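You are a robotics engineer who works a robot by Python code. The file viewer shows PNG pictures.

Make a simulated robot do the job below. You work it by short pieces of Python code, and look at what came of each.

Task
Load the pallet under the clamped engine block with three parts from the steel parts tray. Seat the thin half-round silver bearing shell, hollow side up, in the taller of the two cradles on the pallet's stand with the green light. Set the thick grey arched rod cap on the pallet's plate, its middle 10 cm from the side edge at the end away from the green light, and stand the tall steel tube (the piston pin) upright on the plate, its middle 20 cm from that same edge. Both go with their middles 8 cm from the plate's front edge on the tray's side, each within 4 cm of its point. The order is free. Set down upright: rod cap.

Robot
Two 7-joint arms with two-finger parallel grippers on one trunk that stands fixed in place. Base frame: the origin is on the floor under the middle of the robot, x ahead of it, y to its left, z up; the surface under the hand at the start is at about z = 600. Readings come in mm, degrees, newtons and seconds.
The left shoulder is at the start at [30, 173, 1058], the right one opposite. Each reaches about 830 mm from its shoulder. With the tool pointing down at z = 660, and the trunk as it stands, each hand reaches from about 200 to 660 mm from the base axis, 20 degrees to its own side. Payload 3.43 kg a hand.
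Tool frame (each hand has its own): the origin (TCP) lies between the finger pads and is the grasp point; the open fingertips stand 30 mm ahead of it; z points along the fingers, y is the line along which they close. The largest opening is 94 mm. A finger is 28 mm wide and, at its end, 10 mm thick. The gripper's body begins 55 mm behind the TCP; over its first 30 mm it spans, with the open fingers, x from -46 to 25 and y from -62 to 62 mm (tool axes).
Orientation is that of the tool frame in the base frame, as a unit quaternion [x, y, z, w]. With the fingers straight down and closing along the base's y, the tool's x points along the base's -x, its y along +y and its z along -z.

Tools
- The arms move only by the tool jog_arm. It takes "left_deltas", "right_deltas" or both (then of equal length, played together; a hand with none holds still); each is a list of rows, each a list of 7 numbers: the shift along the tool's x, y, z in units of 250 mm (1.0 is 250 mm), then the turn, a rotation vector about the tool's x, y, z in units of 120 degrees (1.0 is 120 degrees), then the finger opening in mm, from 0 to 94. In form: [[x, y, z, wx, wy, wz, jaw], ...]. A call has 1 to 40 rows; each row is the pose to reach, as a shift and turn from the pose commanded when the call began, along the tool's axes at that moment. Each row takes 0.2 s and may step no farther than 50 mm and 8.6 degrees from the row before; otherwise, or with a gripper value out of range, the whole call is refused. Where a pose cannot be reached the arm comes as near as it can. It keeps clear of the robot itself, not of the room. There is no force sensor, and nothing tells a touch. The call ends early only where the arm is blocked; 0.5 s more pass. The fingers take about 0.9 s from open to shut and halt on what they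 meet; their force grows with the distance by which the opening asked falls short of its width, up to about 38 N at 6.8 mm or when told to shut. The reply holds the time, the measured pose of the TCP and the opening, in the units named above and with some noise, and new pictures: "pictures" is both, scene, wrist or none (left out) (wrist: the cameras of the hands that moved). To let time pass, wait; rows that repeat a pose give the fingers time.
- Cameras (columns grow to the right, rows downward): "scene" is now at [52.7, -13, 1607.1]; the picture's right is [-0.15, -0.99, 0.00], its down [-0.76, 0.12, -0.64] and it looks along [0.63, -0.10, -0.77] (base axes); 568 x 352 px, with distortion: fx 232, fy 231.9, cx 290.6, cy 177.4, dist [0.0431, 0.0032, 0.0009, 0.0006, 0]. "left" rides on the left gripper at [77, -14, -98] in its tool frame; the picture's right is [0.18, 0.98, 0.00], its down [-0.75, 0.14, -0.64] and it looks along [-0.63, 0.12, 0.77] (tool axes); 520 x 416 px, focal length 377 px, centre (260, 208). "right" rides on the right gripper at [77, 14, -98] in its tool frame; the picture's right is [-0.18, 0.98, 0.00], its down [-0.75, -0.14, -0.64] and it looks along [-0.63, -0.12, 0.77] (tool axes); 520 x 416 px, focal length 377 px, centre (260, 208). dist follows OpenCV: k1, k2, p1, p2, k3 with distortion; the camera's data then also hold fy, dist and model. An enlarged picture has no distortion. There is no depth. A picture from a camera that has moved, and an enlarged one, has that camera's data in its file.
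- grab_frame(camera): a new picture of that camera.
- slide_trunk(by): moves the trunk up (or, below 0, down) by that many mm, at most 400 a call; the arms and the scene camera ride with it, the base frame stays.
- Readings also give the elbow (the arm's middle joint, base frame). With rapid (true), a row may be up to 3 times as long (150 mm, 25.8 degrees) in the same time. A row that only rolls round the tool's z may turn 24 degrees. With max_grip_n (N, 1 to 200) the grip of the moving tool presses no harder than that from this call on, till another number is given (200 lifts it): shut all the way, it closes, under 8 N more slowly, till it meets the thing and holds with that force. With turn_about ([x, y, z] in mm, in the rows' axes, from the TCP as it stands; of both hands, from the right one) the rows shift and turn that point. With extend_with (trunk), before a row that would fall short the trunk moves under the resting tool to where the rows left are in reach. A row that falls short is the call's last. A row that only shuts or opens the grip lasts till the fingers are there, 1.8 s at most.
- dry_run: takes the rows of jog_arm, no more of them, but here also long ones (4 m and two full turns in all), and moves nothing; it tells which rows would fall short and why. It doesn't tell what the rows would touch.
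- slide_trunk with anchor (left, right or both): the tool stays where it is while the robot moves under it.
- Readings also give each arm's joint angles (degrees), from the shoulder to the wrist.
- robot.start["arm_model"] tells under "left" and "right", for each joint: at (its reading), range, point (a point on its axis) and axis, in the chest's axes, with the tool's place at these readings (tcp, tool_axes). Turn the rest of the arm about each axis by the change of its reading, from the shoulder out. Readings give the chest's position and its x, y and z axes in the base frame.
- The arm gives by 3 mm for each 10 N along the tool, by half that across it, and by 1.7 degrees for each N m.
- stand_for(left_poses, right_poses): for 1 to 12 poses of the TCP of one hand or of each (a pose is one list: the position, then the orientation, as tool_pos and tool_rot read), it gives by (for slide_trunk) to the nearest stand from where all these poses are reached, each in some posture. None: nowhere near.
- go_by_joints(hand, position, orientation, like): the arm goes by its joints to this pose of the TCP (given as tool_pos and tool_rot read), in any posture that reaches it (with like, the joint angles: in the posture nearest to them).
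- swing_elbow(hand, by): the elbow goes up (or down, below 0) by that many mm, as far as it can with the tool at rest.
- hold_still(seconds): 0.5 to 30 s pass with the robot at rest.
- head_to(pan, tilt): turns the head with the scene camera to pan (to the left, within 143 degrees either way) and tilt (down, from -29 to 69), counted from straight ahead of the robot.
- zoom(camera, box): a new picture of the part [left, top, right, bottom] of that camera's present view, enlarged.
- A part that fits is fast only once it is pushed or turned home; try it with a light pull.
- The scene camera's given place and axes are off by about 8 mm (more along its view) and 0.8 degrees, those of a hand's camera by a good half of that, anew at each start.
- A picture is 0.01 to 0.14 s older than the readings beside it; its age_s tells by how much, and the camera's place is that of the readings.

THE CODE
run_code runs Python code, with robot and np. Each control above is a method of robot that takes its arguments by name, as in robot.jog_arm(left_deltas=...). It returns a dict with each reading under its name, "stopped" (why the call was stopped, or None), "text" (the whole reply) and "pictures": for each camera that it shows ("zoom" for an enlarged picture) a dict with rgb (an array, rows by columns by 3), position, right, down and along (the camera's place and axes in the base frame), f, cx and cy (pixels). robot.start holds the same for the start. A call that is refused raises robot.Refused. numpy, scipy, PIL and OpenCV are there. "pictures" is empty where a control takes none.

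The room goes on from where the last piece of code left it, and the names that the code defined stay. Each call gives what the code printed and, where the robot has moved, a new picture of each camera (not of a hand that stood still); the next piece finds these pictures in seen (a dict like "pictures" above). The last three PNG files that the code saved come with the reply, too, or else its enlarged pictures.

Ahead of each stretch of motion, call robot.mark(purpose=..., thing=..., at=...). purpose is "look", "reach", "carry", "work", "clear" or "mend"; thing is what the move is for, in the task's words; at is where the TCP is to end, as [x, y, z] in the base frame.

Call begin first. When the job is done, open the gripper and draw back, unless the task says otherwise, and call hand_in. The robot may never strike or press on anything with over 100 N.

Request:
begin()

```text
The code runs in /workdir/runs/start0.
time: 0.0
left_tool_pos: [471.0, 283.3, 1187.3]
left_tool_rot: [-0.001, 1.0, 0.001, 0.0]
left_finger_gap: 94.0
left_joint angles: [0.1, 20.9, 2.4, 63.8, -21.0, 95.6, 0.2]
left_elbow: [179.2, 271.6, 1330.1]
right_tool_pos: [471.5, -154.3, 1207.5]
right_tool_rot: [0.0, 1.0, 0.001, 0.0]
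right_finger_gap: 94.0
right_joint angles: [-21.9, 24.7, -6.9, 63.3, -16.5, 97.3, 14.0]
right_elbow: [186.8, -213.8, 1340.5]
trunk travel left (down, up): [-175.0, 235.0]
chest position: [-0.6, 0.9, 1058.9]
chest axes: [[1.0, 0.0, 0.0], [0.0, 1.0, 0.0], [0.0, 0.0, 1.0]]
head pan, tilt: [-8.9, 50.0]
at 0 s; pictures: scene, right, left
```

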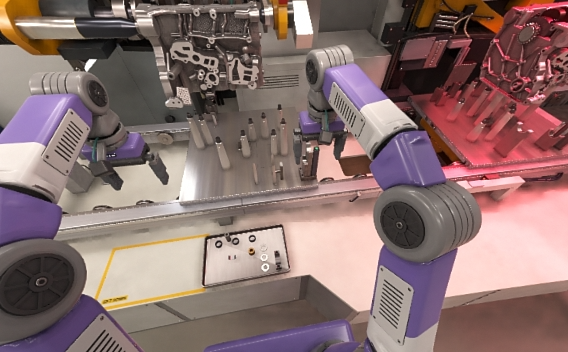

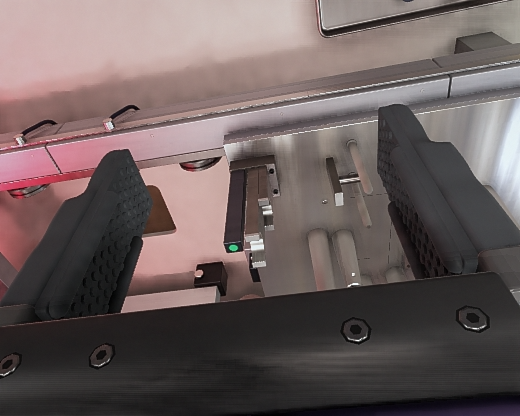

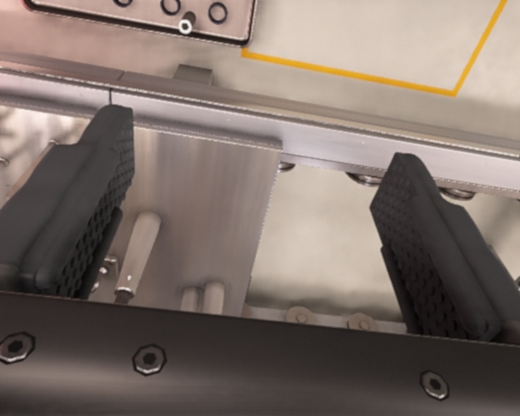

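```python
import numpy as np, cv2
from PIL import Image
print(robot.start.keys())
for k,v in robot.start['pictures'].items():
    print(k,{a:b for a,b in v.items() if a!='rgb'}, v['rgb'].shape)
print(robot.start['arm_model'])
z1=robot.zoom(camera='scene',box=[195,215,300,295])
z2=robot.zoom(camera='scene',box=[170,95,340,215])
z3=robot.zoom(camera='scene',box=[270,125,340,195])
for i,z in enumerate((z1,z2,z3)):
    p=z['pictures']['zoom']; print({a:b for a,b in p.items() if a!='rgb'}, p['rgb'].shape)
    Image.fromarray(p['rgb']).save(f'z{i}.png')
```

```text
dict_keys(['stopped', 'text', 'time', 'left_tool_pos', 'left_tool_rot', 'left_finger_gap', 'left_joint angles', 'left_elbow', 'right_tool_pos', 'right_tool_rot', 'right_finger_gap', 'right_joint angles', 'right_elbow', 'trunk travel left (down, up)', 'chest position', 'chest axes', 'head pan, tilt', 'pictures', 'arm_model'])
scene {'position': array([  52.7,  -13. , 1607.1]), 'right': array([-0.155 , -0.9879,  0.    ]), 'down': array([-0.7571,  0.1188, -0.6424]), 'along': array([ 0.6347, -0.0996, -0.7664]), 'f': 232.0, 'cx': 290.6, 'cy': 177.4, 'fy': 231.9, 'dist': array([0.0431, 0.0032, 0.0009, 0.0006, 0.    ]), 'model': 'radial', 'age_s': 0.046} (352, 568, 3)
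right {'position': array([ 394.1, -139. , 1304.1]), 'right': array([1.851e-01, 9.827e-01, 1.000e-04]), 'down': array([ 0.7523, -0.1418,  0.6433]), 'along': array([ 0.6322, -0.119 , -0.7656]), 'f': 377.0, 'cx': 260.0, 'cy': 208.0, 'age_s': 0.043} (416, 520, 3)
left {'position': array([ 394.9,  268.7, 1283.8]), 'right': array([-1.830e-01,  9.831e-01,  8.000e-04]), 'down': array([0.7539, 0.1398, 0.6419]), 'along': array([ 0.6309,  0.1181, -0.7668]), 'f': 377.0, 'cx': 260.0, 'cy': 208.0, 'age_s': 0.024} (416, 520, 3)
{'left': {'at': [0.06, 20.94, 2.39, 63.82, -21.0, 95.65, 0.16], 'range': [[-129.0, 129.0], [-84.0, 118.0], [-147.0, 147.0], [2.0, 147.0], [-164.0, 164.0], [-115.0, 115.0], [-172.0, 172.0]], 'point': [[30.0, 119.2, -148.5], [30.0, 173.4, 0.0], [64.6, 204.5, 84.8], [178.4, 271.1, 271.4], [269.9, 283.6, 313.8], [471.3, 283.0, 333.7], [471.3, 283.0, 263.7]], 'axis': [[0.0, 0.3429, 0.9394], [-0.0011, 0.9394, -0.3429], [-0.3574, -0.3206, -0.8772], [0.0378, 0.9335, -0.3566], [-0.9952, 0.0027, -0.0985], [0.0027, 1.0, 0.0], [0.0, 0.0, 1.0]], 'slides': [False, False, False, False, False, False, False], 'tcp': [471.3, 283.1, 128.7], 'tool_axes': [[-1.0, -0.0001, 0.0], [-0.0001, 1.0, 0.0], [0.0, 0.0, -1.0]]}, 'right': {'at': [-21.86, 24.72, -6.93, 63.31, -16.54, 97.31, 14.05], 'range': [[-129.0, 129.0], [-84.0, 118.0], [-147.0, 147.0], [2.0, 147.0], [-164.0, 164.0], [-115.0, 115.0], [-172.0, 172.0]], 'point': [[30.0, -119.2, -148.5], [30.0, -173.4, 0.0], [67.5, -189.4, 87.7], [186.4, -214.2, 281.2], [276.3, -202.1, 327.1], [471.0, -153.4, 352.8], [471.0, -153.4, 282.8]], 'axis': [[0.0, 0.3429, -0.9394], [-0.3723, 0.8718, 0.3182], [0.3882, -0.1652, 0.9067], [-0.2679, 0.9211, 0.2825], [0.9622, 0.2408, 0.1273], [-0.2428, 0.9701, 0.0002], [0.0, 0.0002, -1.0]], 'slides': [False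, False, False, False, False, False, False], 'tcp': [471.0, -153.3, 147.8], 'tool_axes': [[-1.0, -0.0001, 0.0], [-0.0001, 1.0, 0.0002], [0.0, 0.0002, -1.0]]}}
{'position': array([  52.7,  -13. , 1607.1]), 'right': array([-0.155 , -0.9879,  0.    ]), 'down': array([-0.7571,  0.1188, -0.6424]), 'along': array([ 0.6347, -0.0996, -0.7664]), 'f': 1031.7, 'cx': 473.8, 'cy': -165.8, 'age_s': 0.046} (351, 568, 3)
{'position': array([  52.7,  -13. , 1607.1]), 'right': array([-0.155 , -0.9879,  0.    ]), 'down': array([-0.7571,  0.1188, -0.6424]), 'along': array([ 0.6347, -0.0996, -0.7664]), 'f': 681.4, 'cx': 386.7, 'cy': 240.8, 'age_s': 0.046} (351, 568, 3)
{'position': array([  52.7,  -13. , 1607.1]), 'right': array([-0.155 , -0.9879,  0.    ]), 'down': array([-0.7571,  0.1188, -0.6424]), 'along': array([ 0.6347, -0.0996, -0.7664]), 'f': 1164.7, 'cx': 211.9, 'cy': 262.8, 'age_s': 0.046} (351, 568, 3)
at 0 s; pictures: z0.png, z1.png, z2.png
```

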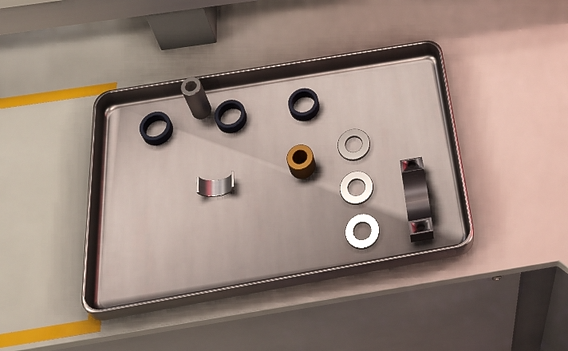

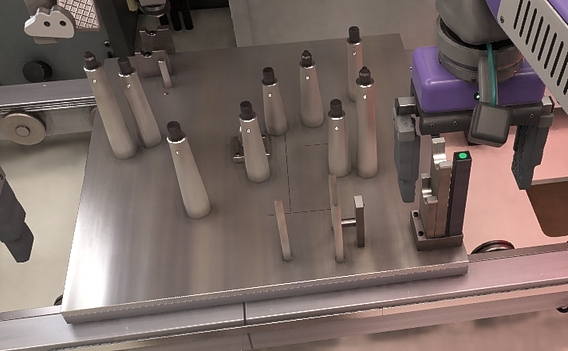

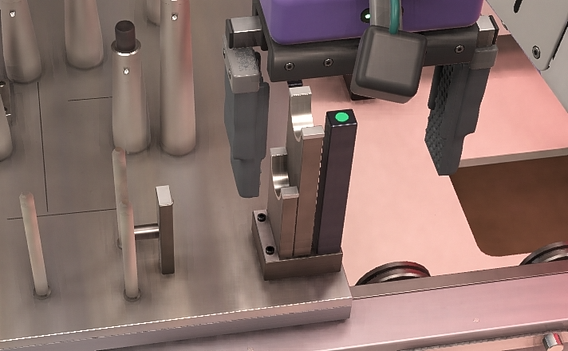

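```python
Z={}
def zz(name,cam,box,scale=2):
    p=robot.zoom(camera=cam,box=box)['pictures']['zoom']; Z[name]=p
    im=Image.fromarray(p['rgb']); 
    im=im.resize((im.width*scale,im.height*scale),Image.BICUBIC); im.save(name+'.png')
    print(name,p['rgb'].shape,p['f'],p['cx'],p['cy'])
    return p
zz('r1','right',[200,120,380,280])
zz('l1','left',[80,0,300,176])
zz('r2','right',[300,0,520,176])
```

```text
r1 (416, 520, 3) 980.2 182.0 228.8
l1 (416, 520, 3) 891.1 425.5 491.6
r2 (416, 520, 3) 891.1 -94.5 491.6
at 0 s; pictures: r1.png, l1.png, r2.png
```

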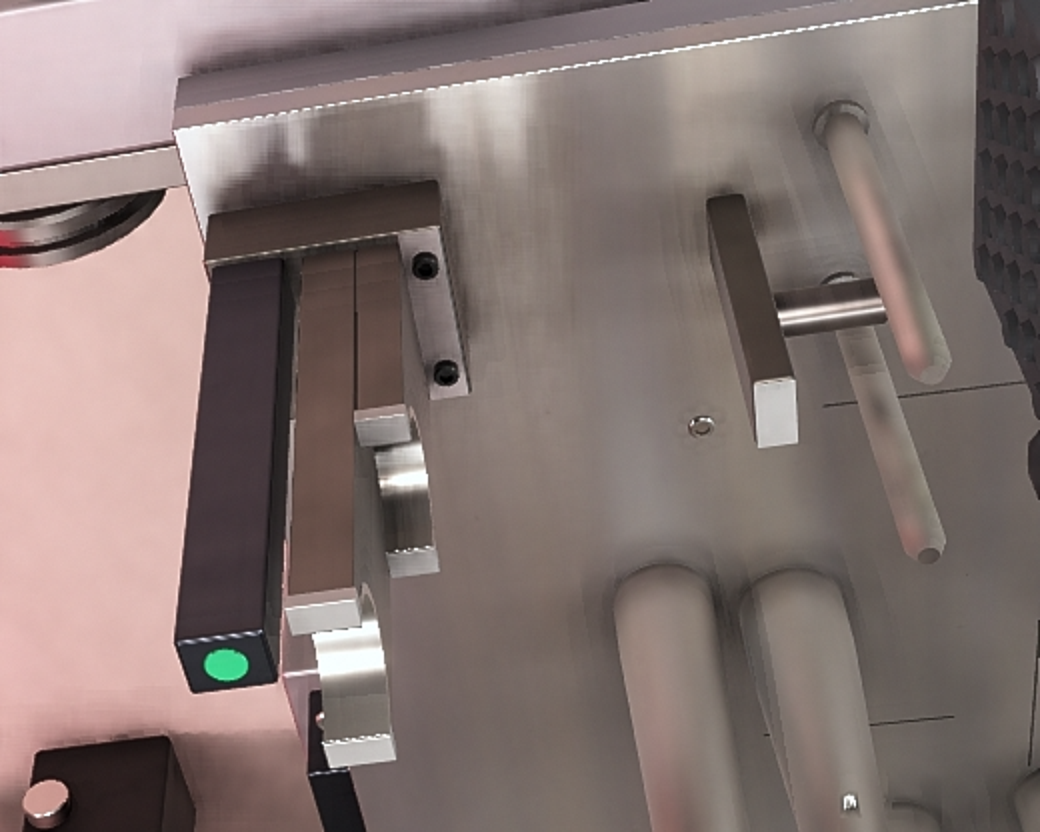

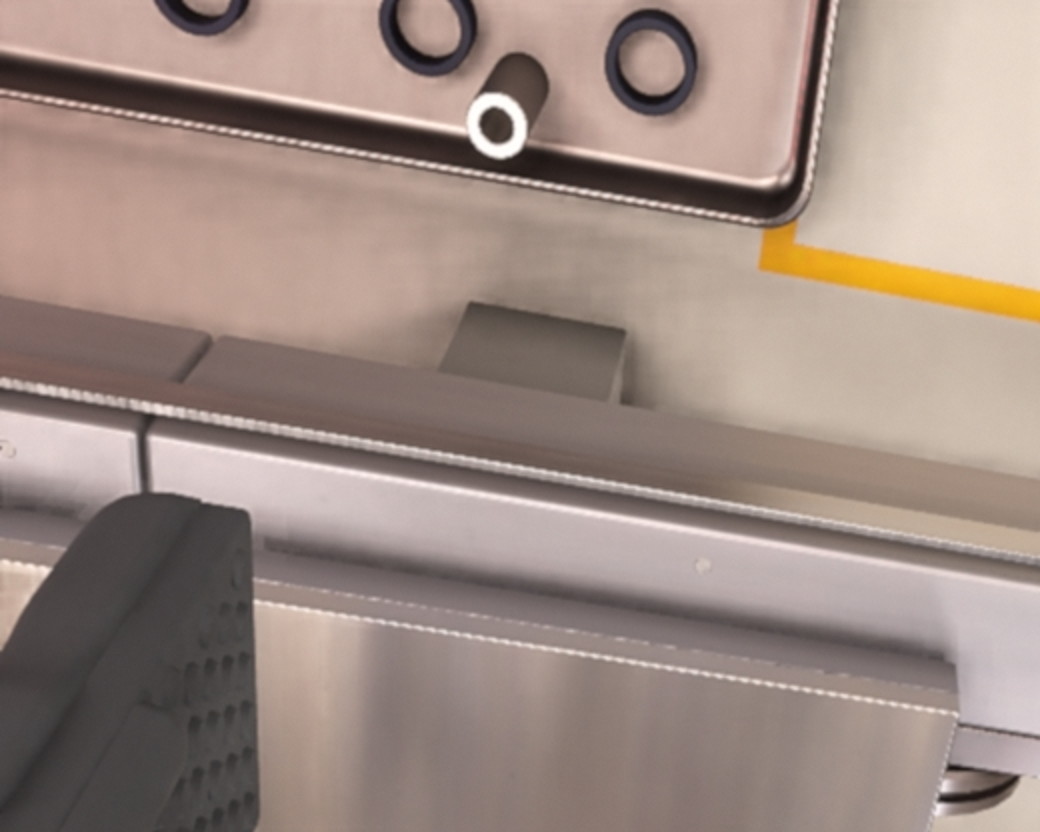

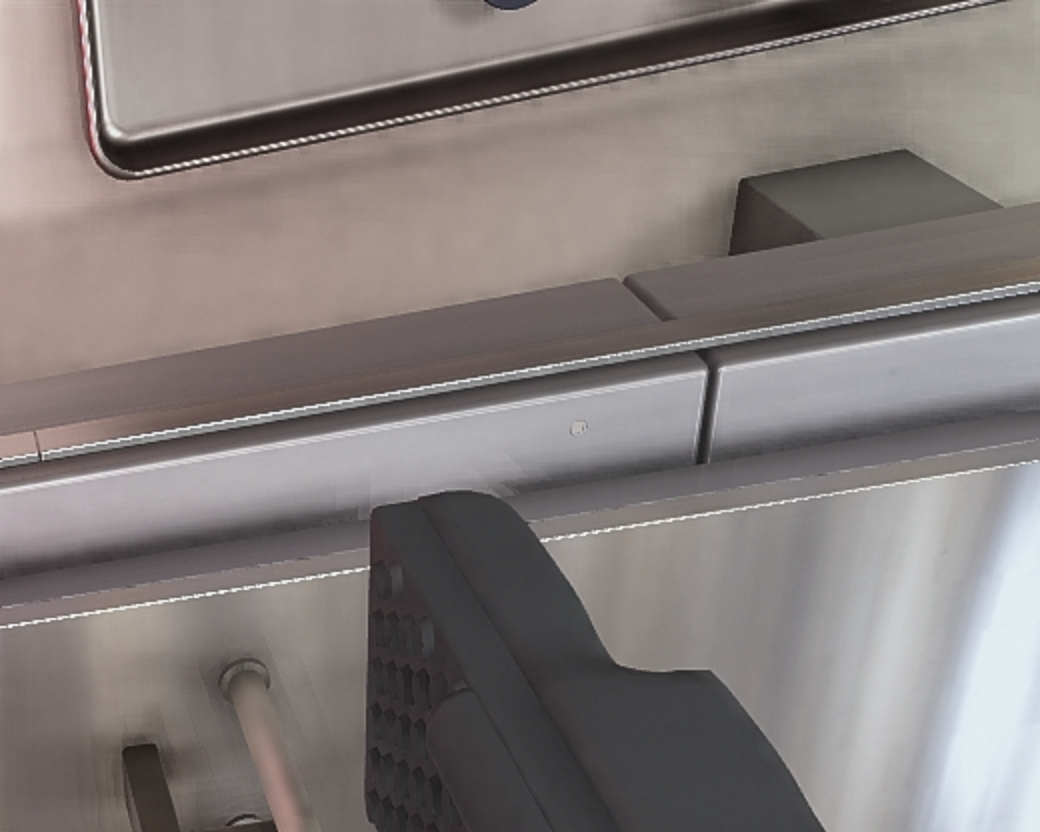

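```python
zz('s1','scene',[285,135,330,195])
zz('s2','scene',[200,225,250,275])
zz('s3','scene',[250,228,296,282])
```

```text
s1 (351, 568, 3) 1358.3 185.3 248.1
s2 (351, 568, 3) 1647.4 745.8 -335.4
s3 (351, 568, 3) 1532.2 399.9 -333.3
at 0 s; pictures: s1.png, s2.png, s3.png
```

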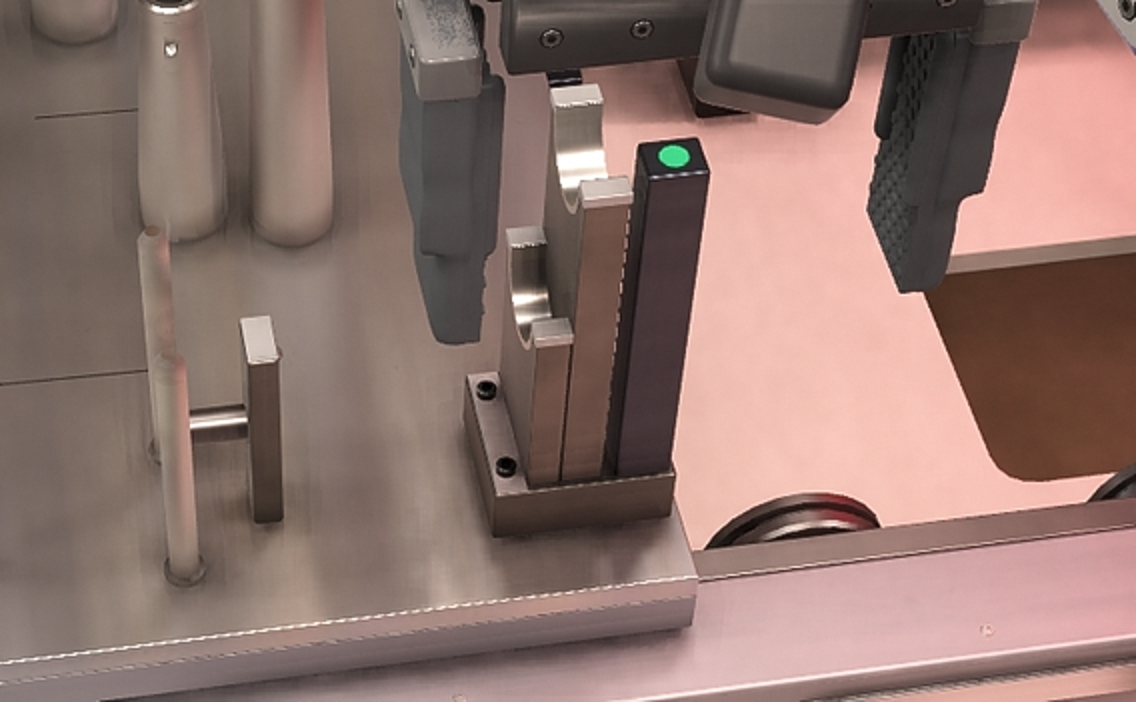

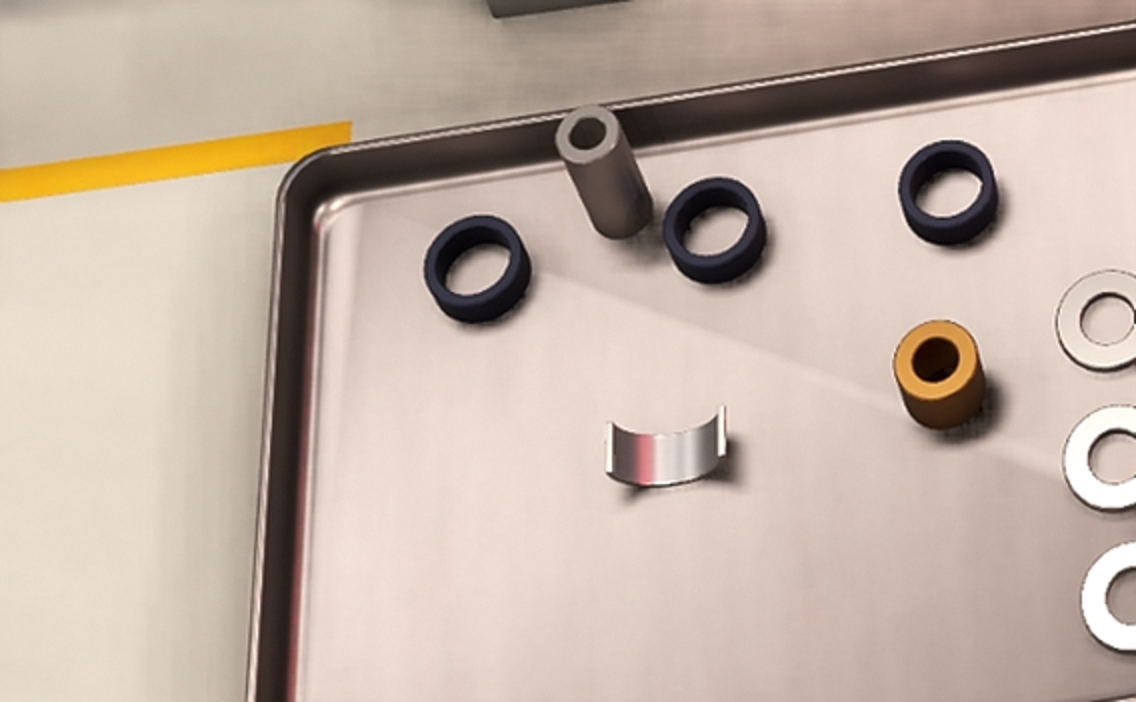

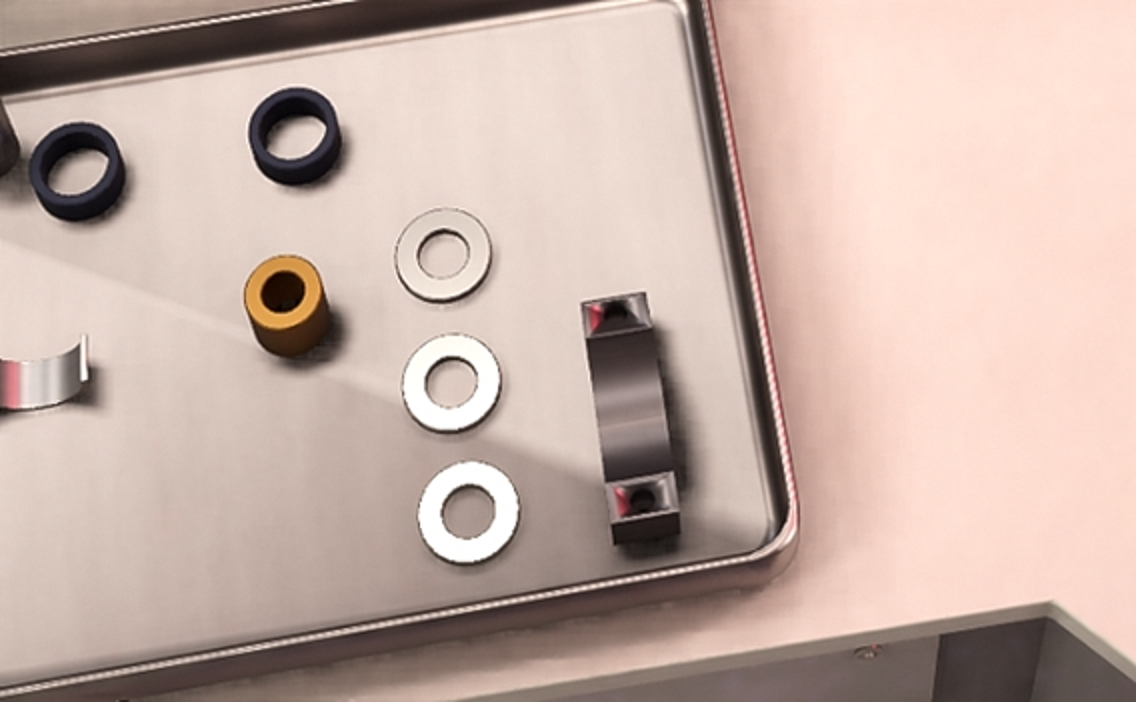

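```python
def ray(p,u,v,s=2):
    if isinstance(p,str): p=Z[p]
    u=u/s; v=v/s
    d=p['along']+p['right']*(u-p['cx'])/p['f']+p['down']*(v-p['cy'])/p['f']
    return np.array(p['position'],float), d/np.linalg.norm(d)
def tri(*rays):
    A=np.zeros((3,3));b=np.zeros(3)
    for o,d in rays:
        M=np.eye(3)-np.outer(d,d);A+=M;b+=M@o
    x=np.linalg.solve(A,b)
    return x.round(1),[round(float(np.linalg.norm(np.cross(x-o,d))),1) for o,d in rays]
def onz(r,z):
    o,d=r; return (o+d*(z-o[2])/d[2]).round(1)
def proj(p,X,s=2):
    if isinstance(p,str): p=Z[p]
    d=np.array(X,float)-p['position']; w=d@p['along']
    return np.array([(p['cx']+p['f']*(d@p['right'])/w)*s,(p['cy']+p['f']*(d@p['down'])/w)*s])
print('green',tri(ray('s1',674,156),ray('r1',226,664)))
print('plate corner R',tri(ray('s1',697,577),ray('r1',174,130)))
print('screw near',tri(ray('s1',506,465),ray('r1',426,266)))
print('screw far',tri(ray('s1',486,389),ray('r1',446,374)))
print('cradle near horn',tri(ray('s1',606,187),ray('r1',323,617)))
print('cradle far horn',tri(ray('s1',576,94),ray('r1',360,750)))
print('low near horn',tri(ray('s1',551,328),ray('r1',382,428)))
print('low far horn',tri(ray('s1',526,236),ray('r1',413,563)))
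print('pin top',tri(ray('s2',587,133),ray('l1',498,125)))
print('ring L',tri(ray('s2',476,261),ray('l1',651,66)))
print('ring M',tri(ray('s2',714,223),ray('l1',427,28)))
print('yellow',tri(ray('s2',351,121),ray('l1',759,269)))
Z['z1']=z2['pictures']['zoom'];Z['z0']=z1['pictures']['zoom']
print('plate corner L',tri(ray('z1',62,312,1),ray('l1',957,713)))
print('tray corner',tri(ray('z0',438,43,1),ray('r2',105,170)))
```

```text
green (array([1117.8, -349.3,  581.1]), [0.2, 0.2])
plate corner R (array([ 723.6, -261.6,  717.6]), [5.5, 5.5])
screw near (array([ 791.8, -189.5,  722.7]), [2.0, 2.0])
screw far (array([ 862.2, -193.7,  694.5]), [0.9, 0.9])
cradle near horn (array([ 910.5, -253. ,  768.1]), [1.4, 1.4])
cradle far horn (array([ 922. , -239.8,  821.2]), [5.9, 5.9])
low near horn (array([ 821.1, -211.8,  773.9]), [1.4, 1.4])
low far horn (array([ 915. , -218.6,  739.2]), [2.0, 2.0])
pin top (array([565.2, 189.4, 659.2]), [7.2, 7.2])
ring L (array([550.9, 233.7, 610.8]), [6.9, 6.9])
ring M (array([551.6, 158.2, 613.6]), [7.5, 7.5])
yellow (array([615.9, 280.8, 595.4]), [7.5, 7.5])
plate corner L (array([675.8, 360. , 791.9]), [6.9, 6.9])
tray corner (array([618.3, -62.3, 563.9]), [1.6, 1.6])
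at 0 s; pictures: none, as the robot has not moved
```

```python
zz('l2','left',[0,130,220,306])
zz('r3','right',[300,130,520,306])
zz('s4','scene',[175,100,300,180])
```

```text
l2 (416, 520, 3) 891.1 614.5 184.4
r3 (416, 520, 3) 891.1 -94.5 184.4
s4 (351, 568, 3) 1021.4 515.1 339.4
at 0 s; pictures: l2.png, r3.png, s4.png
```

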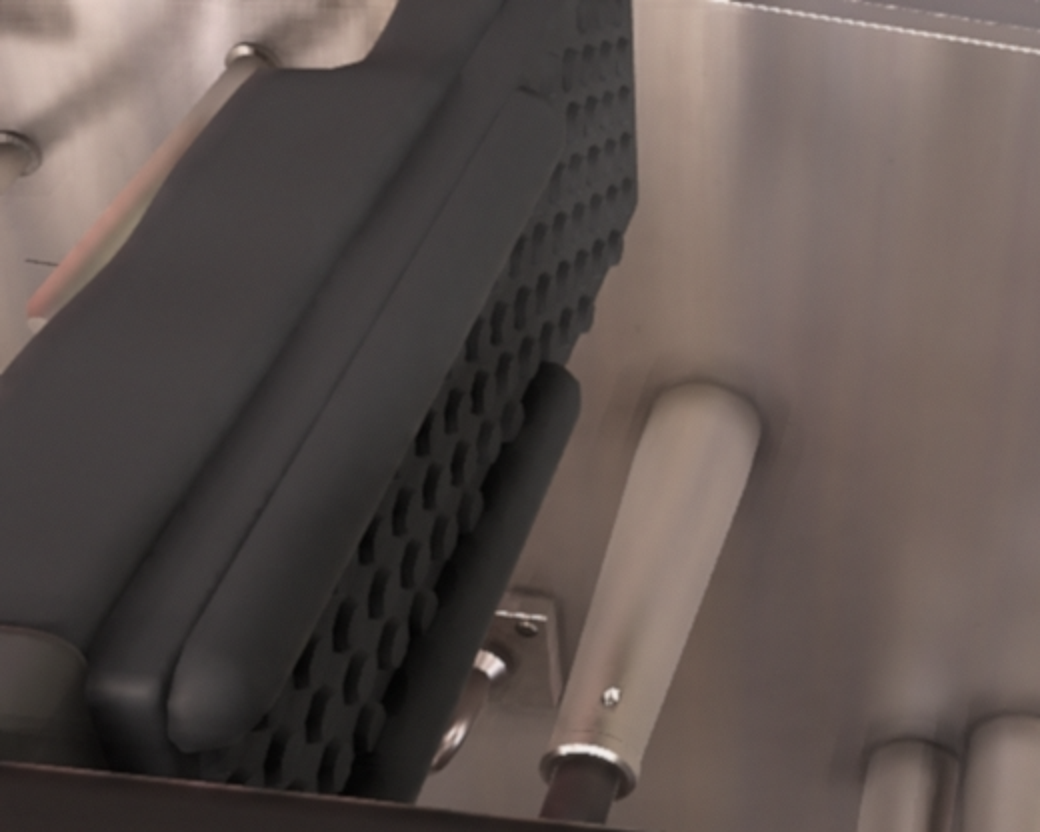

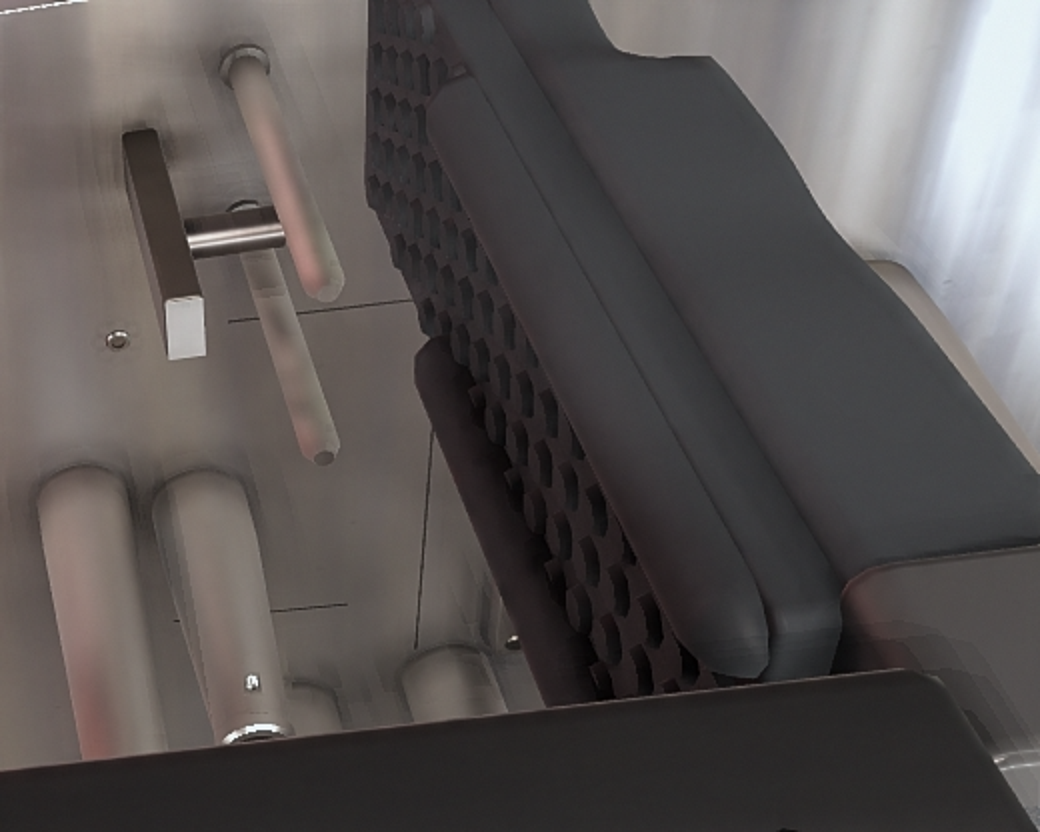

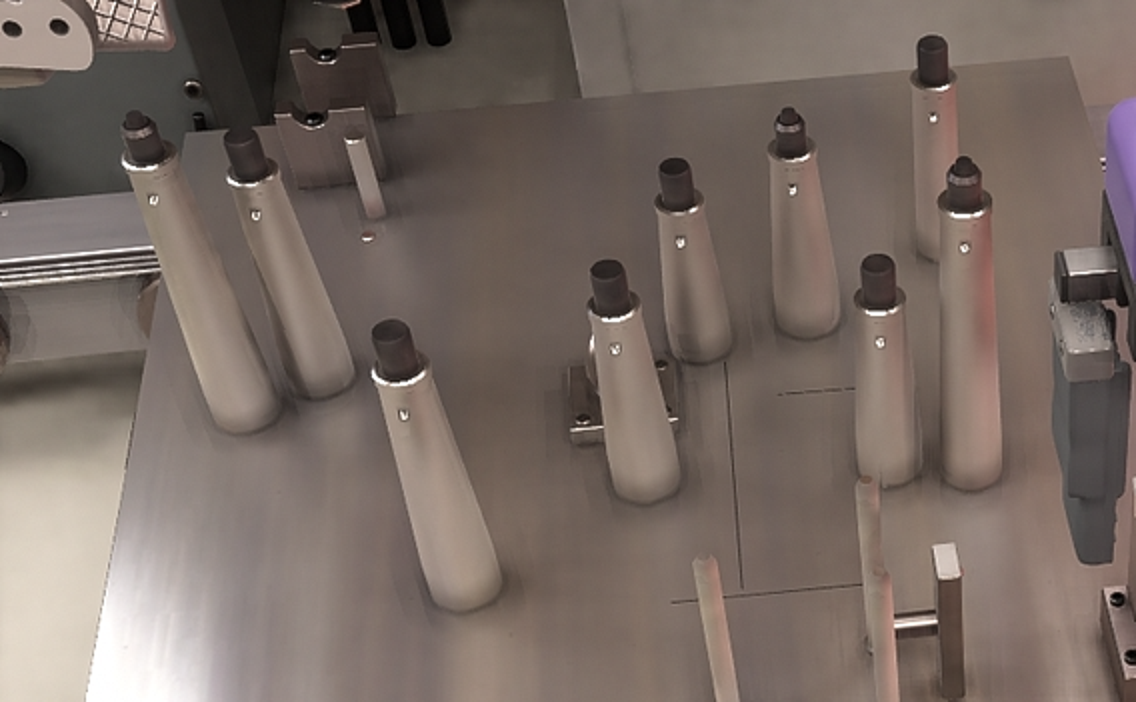

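```python
zz('s5','scene',[170,175,260,232])
zz('s6','scene',[130,0,330,130])
zz('l3','left',[0,0,220,176])
```

```text
s5 (351, 568, 3) 1432.0 746.4 15.1
s6 (351, 568, 3) 642.7 447.4 479.7
l3 (416, 520, 3) 891.1 614.5 491.6
at 0 s; pictures: s5.png, s6.png, l3.png
```

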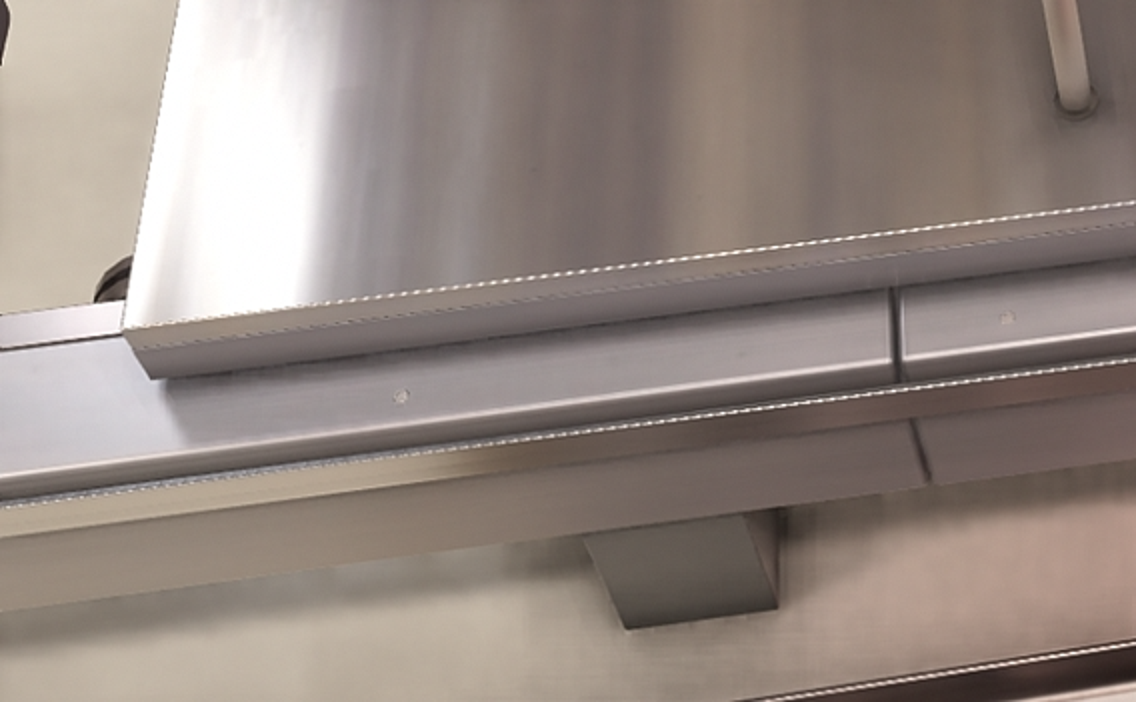

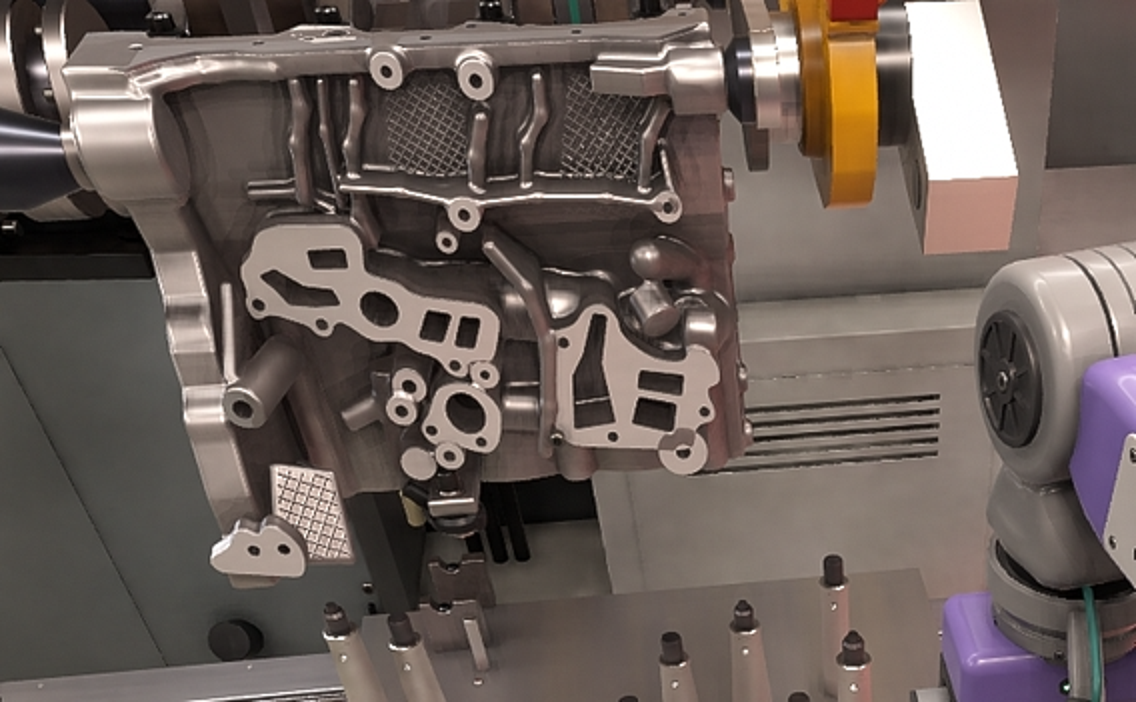

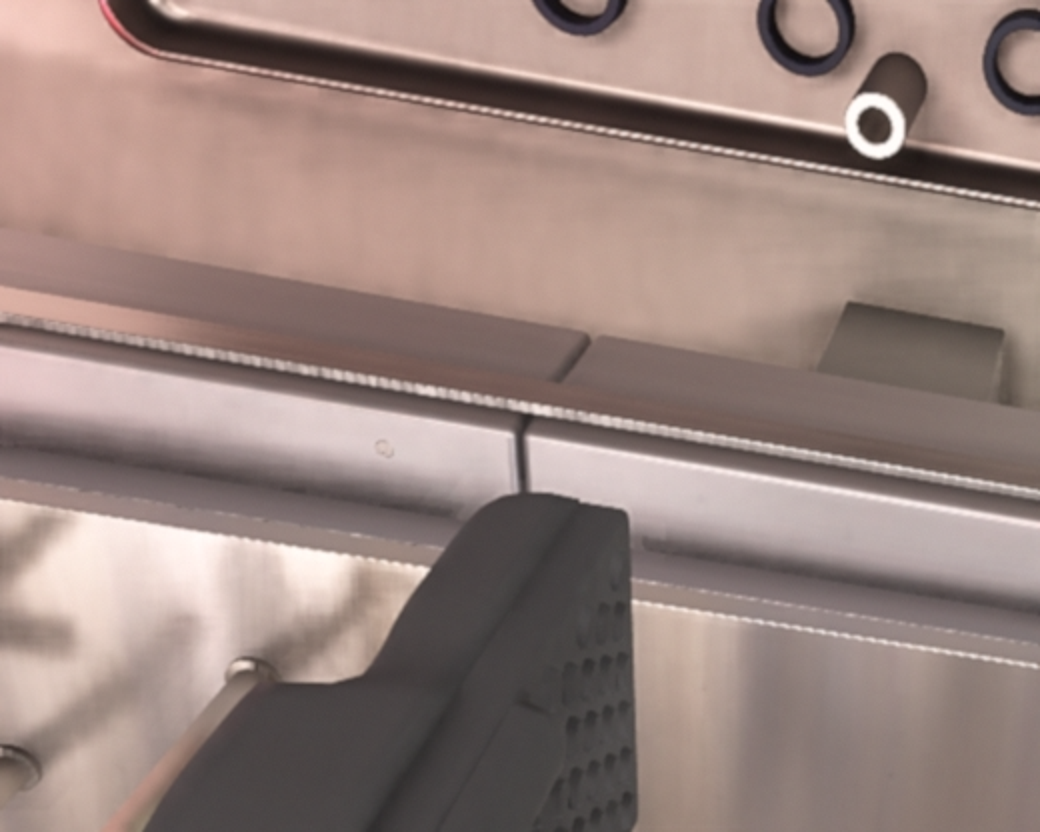

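```python
from scipy.optimize import least_squares
from scipy.spatial.transform import Rotation as Rot
CAM={}
for k in Z: CAM[k]={'s':'scene','z':'scene','l':'left','r':'right'}[k[0]]
OBS={
'railA':[('s5',1007,317),('l3',384,448),('r2',578,428)],
'railB':[('s5',401,396),('l1',702,566)],
'joint':[('s5',930,483),('l3',591,334),('r2',622,279)],
'blkL':[('s5',626,629),('l3',1003,329),('r2',905,150)],
'blkR':[('s5',778,608),('l3',848,302),('r2',741,180)],
'PL':[('s5',123,329),('l1',957,713)],
'PLb':[('s5',152,379),('l1',955,663)],
'PR':[('s1',697,577),('r1',174,130)],
'PRb':[('s1',692,624),('r1',179,79)],
'rodL':[('s5',1076,102),('l3',252,676)],
'rodR':[('s1',185,571),('r1',841,123)],
'postFL':[('s4',403,414),('l2',611,696)],
'postMR':[('s4',880,342),('r3',252,682)],
'lineend':[('s4',778,395),('r3',346,605)],
'green':[('s1',674,156),('r1',226,664)],
'scrN':[('s1',506,465),('r1',426,266)],
'scrF':[('s1',486,389),('r1',446,374)],
'hornN':[('s1',606,187),('r1',323,617)],
'hornF':[('s1',576,94),('r1',360,750)],
'lowN':[('s1',551,328),('r1',382,428)],
'lowF':[('s1',526,236),('r1',413,563)],
'pintop':[('s2',587,133),('l1',498,125)],
'ringL':[('s2',476,261),('l1',651,66)],
'ringM':[('s2',714,223),('l1',427,28)],
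'yellow':[('s2',351,121),('l1',759,269)],
'bartop':[('s1',259,339),('r1',776,413)],
}
SAMEZ=[('PL','PR'),('PLb','PRb'),('railA','railB'),('blkL','blkR'),('hornN','hornF'),('lowN','lowF'),('scrN','scrF'),('ringL','ringM'),('PL','lineend'),('rodL','rodR'),('blkL','yellow')]
VERT=[('PL','PLb'),('PR','PRb')]
CAL={c:np.zeros(6) for c in ('scene','left','right')}
SIG={'scene':(8,0.8),'left':(4.5,0.45),'right':(4.5,0.45)}
def corr(p,c):
    R=np.stack([p['right'],p['down'],p['along']],1)
    u,_,vt=np.linalg.svd(R);R=u@vt
    return np.array(p['position'])+R@c[:3], R@Rot.from_rotvec(np.radians(c[3:])).as_matrix()
def projc(k,X,cal=None,s=2):
    cal=cal or CAL; p=Z[k]; o,R=corr(p,cal[CAM[k]]); d=R.T@(np.array(X,float)-o)
    return np.array([p['cx']+p['f']*d[0]/d[2],p['cy']+p['f']*d[1]/d[2]])*s
def rayc(k,u,v,s=2):
    p=Z[k]; o,R=corr(p,CAL[CAM[k]]); d=R@np.array([(u/s-p['cx'])/p['f'],(v/s-p['cy'])/p['f'],1]); return o,d/np.linalg.norm(d)
PT={}
def BA(verbose=True,extra=None):
    names=list(OBS); cams=list(CAL)
    x0=np.concatenate([CAL[c] for c in cams]+[PT.get(n,tri(*[rayc(*o) for o in OBS[n]])[0]) for n in names])
    def unpack(x):
        return {c:x[6*i:6*i+6] for i,c in enumerate(cams)},{n:x[6*len(cams)+3*i:6*len(cams)+3*i+3] for i,n in enumerate(names)}
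    def f(x):
        cal,P=unpack(x); r=[]
        cc={k:corr(Z[k],cal[CAM[k]]) for k in {o[0] for n in names for o in OBS[n]}}
        for n in names:
            for k,u,v in OBS[n]:
                p=Z[k];o,R=cc[k];d=R.T@(P[n]-o)
                sg=np.hypot(0.0012,0.5/np.linalg.norm(d))
                r+=[(d[0]/d[2]-(u/2-p['cx'])/p['f'])/sg,(d[1]/d[2]-(v/2-p['cy'])/p['f'])/sg]
        for c in cams: r+=list(cal[c][:3]/SIG[c][0]*1.5)+list(cal[c][3:]/SIG[c][1]*1.5)
        for a,b in SAMEZ: r.append((P[a][2]-P[b][2])/0.7)
        for a,b in VERT: r+=list((P[a][:2]-P[b][:2])/0.7)
        if extra: r+=extra(cal,P)
        return np.array(r)
    s=least_squares(f,x0,loss='soft_l1')
    cal,P=unpack(s.x); CAL.update(cal); PT.update(P)
    sd=np.sqrt(np.diag(np.linalg.inv(s.jac.T@s.jac))); sc,sp=unpack(sd)
    if verbose:
        print('cost',s.cost)
        for c in cams: print(c,cal[c].round(2),sc[c].round(2))
        for n in names: print(n,P[n].round(1),sp[n].round(1),[tuple((projc(k,P[n])-[u,v]).round(0)) for k,u,v in OBS[n]])
np.set_printoptions(suppress=True,linewidth=160,legacy='1.25')
BA()
```

```text
cost 3.434102779986493
scene [ 2.46 -2.73 -1.7   0.52  0.3   0.19] [4.57 4.47 4.73 0.29 0.3  0.21]
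left [-0.6  -0.84  2.51 -0.   -0.03  0.08] [2.86 2.62 3.43 0.25 0.27 0.24]
right [ 1.08 -0.11 -1.79  0.05  0.29 -0.08] [2.86 2.5  3.05 0.24 0.33 0.23]
railA [658.6  59.3 767.1] [4.9 3.3 7.6] [(1.0, -0.0), (0.0, -0.0), (0.0, 0.0)]
railB [659.2 269.9 767.1] [5.1 3.8 7.6] [(-0.0, -1.0), (0.0, -0.0)]
joint [646.6  98.9 685.9] [5.1 3.4 8.9] [(1.0, -2.0), (0.0, 0.0), (-0.0, -1.0)]
blkL [651.5 229.1 602.5] [ 5.6  4.  10.6] [(1.0, 0.0), (0.0, 0.0), (0.0, -0.0)]
blkR [651.6 170.7 602.5] [ 5.6  3.8 10.6] [(-0.0, -0.0), (0.0, -1.0), (-0.0, 0.0)]
PL [677.4 354.7 800.4] [5.8 4.6 8.3] [(-1.0, 1.0), (0.0, -0.0)]
PLb [677.3 354.9 770.3] [5.8 4.6 8.7] [(0.0, 0.0), (-1.0, 1.0)]
PR [ 675.7 -245.3  800.4] [5.7 5.2 8.3] [(0.0, -0.0), (-1.0, -0.0)]
PRb [ 675.7 -245.5  770.3] [5.7 5.3 8.7] [(-1.0, 1.0), (0.0, 0.0)]
rodL [722.   26.5 804.7] [5.8 3.5 7.5] [(0.0, 0.0), (0.0, 0.0)]
rodR [706.6 -52.2 804.7] [5.6 3.6 7.5] [(0.0, -1.0), (0.0, -0.0)]
postFL [833.5 164.1 939.9] [7.2 3.4 6.3] [(-0.0, -1.0), (-0.0, -0.0)]
postMR [892.1 -73.2 903.5] [11.3  4.   9.5] [(-0.0, 1.0), (-0.0, 0.0)]
lineend [977.2 -16.8 800.4] [9.5 4.2 8.3] [(0.0, -0.0), (0.0, -0.0)]
green [ 714.4 -228.7  984.2] [29.5  9.5 29. ] [(-1.0, -1.0), (-0.0, -0.0)]
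scrN [ 715.1 -177.1  832.8] [ 8.   4.5 10.6] [(-0.0, 1.0), (-0.0, 0.0)]
scrF [ 755.3 -177.4  832.8] [ 8.7  4.6 10.6] [(1.0, -0.0), (0.0, -0.0)]
hornN [ 710.5 -204.9  976.9] [15.   5.2 15.2] [(-0.0, -0.0), (-0.0, -0.0)]
hornF [ 758.1 -204.8  976.9] [16.9  5.3 15.2] [(0.0, 1.0), (0.0, 0.0)]
lowN [ 711.5 -190.1  909. ] [10.   4.5 11.7] [(1.0, 1.0), (1.0, 0.0)]
lowF [ 760.1 -190.2  909. ] [11.2  4.6 11.7] [(-0.0, -1.0), (-0.0, -0.0)]
pintop [571.1 185.3 661.2] [4.7 3.6 9.7] [(-0.0, 0.0), (-0.0, 0.0)]
ringL [555.8 229.3 615.9] [ 4.6  3.9 10.1] [(-0.0, 2.0), (-0.0, 1.0)]
ringM [557.6 154.1 615.8] [ 4.6  3.6 10.1] [(-0.0, -1.0), (0.0, -0.0)]
yellow [620.2 275.7 602.5] [ 5.3  4.3 10.6] [(-1.0, 0.0), (-0.0, 0.0)]
bartop [737.1 -87.2 894.7] [8.  3.7 9.1] [(-0.0, -0.0), (-0.0, -0.0)]
at 0 s; pictures: none, as the robot has not moved
```

```python
def zz(name,cam,box,scale=2):
    p=robot.zoom(camera=cam,box=box)['pictures']['zoom']; Z[name]=p; CAM[name]=cam
    im=Image.fromarray(p['rgb']); 
    im=im.resize((im.width*scale,im.height*scale),Image.BICUBIC); im.save(name+'.png')
    print(name,p['rgb'].shape,p['f'],p['cx'],p['cy'])
    return p
zz('r4','right',[205,212,292,282])
zz('s7','scene',[295,137,325,163])
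zz('s8','scene',[222,248,246,268])
```

```text
r4 (416, 520, 3) 2240.4 328.3 -23.8
s7 (351, 568, 3) 3129.4 22.5 545.1
s8 (351, 568, 3) 3743.9 1190.1 -1114.4
at 0 s; pictures: r4.png, s7.png, s8.png
```

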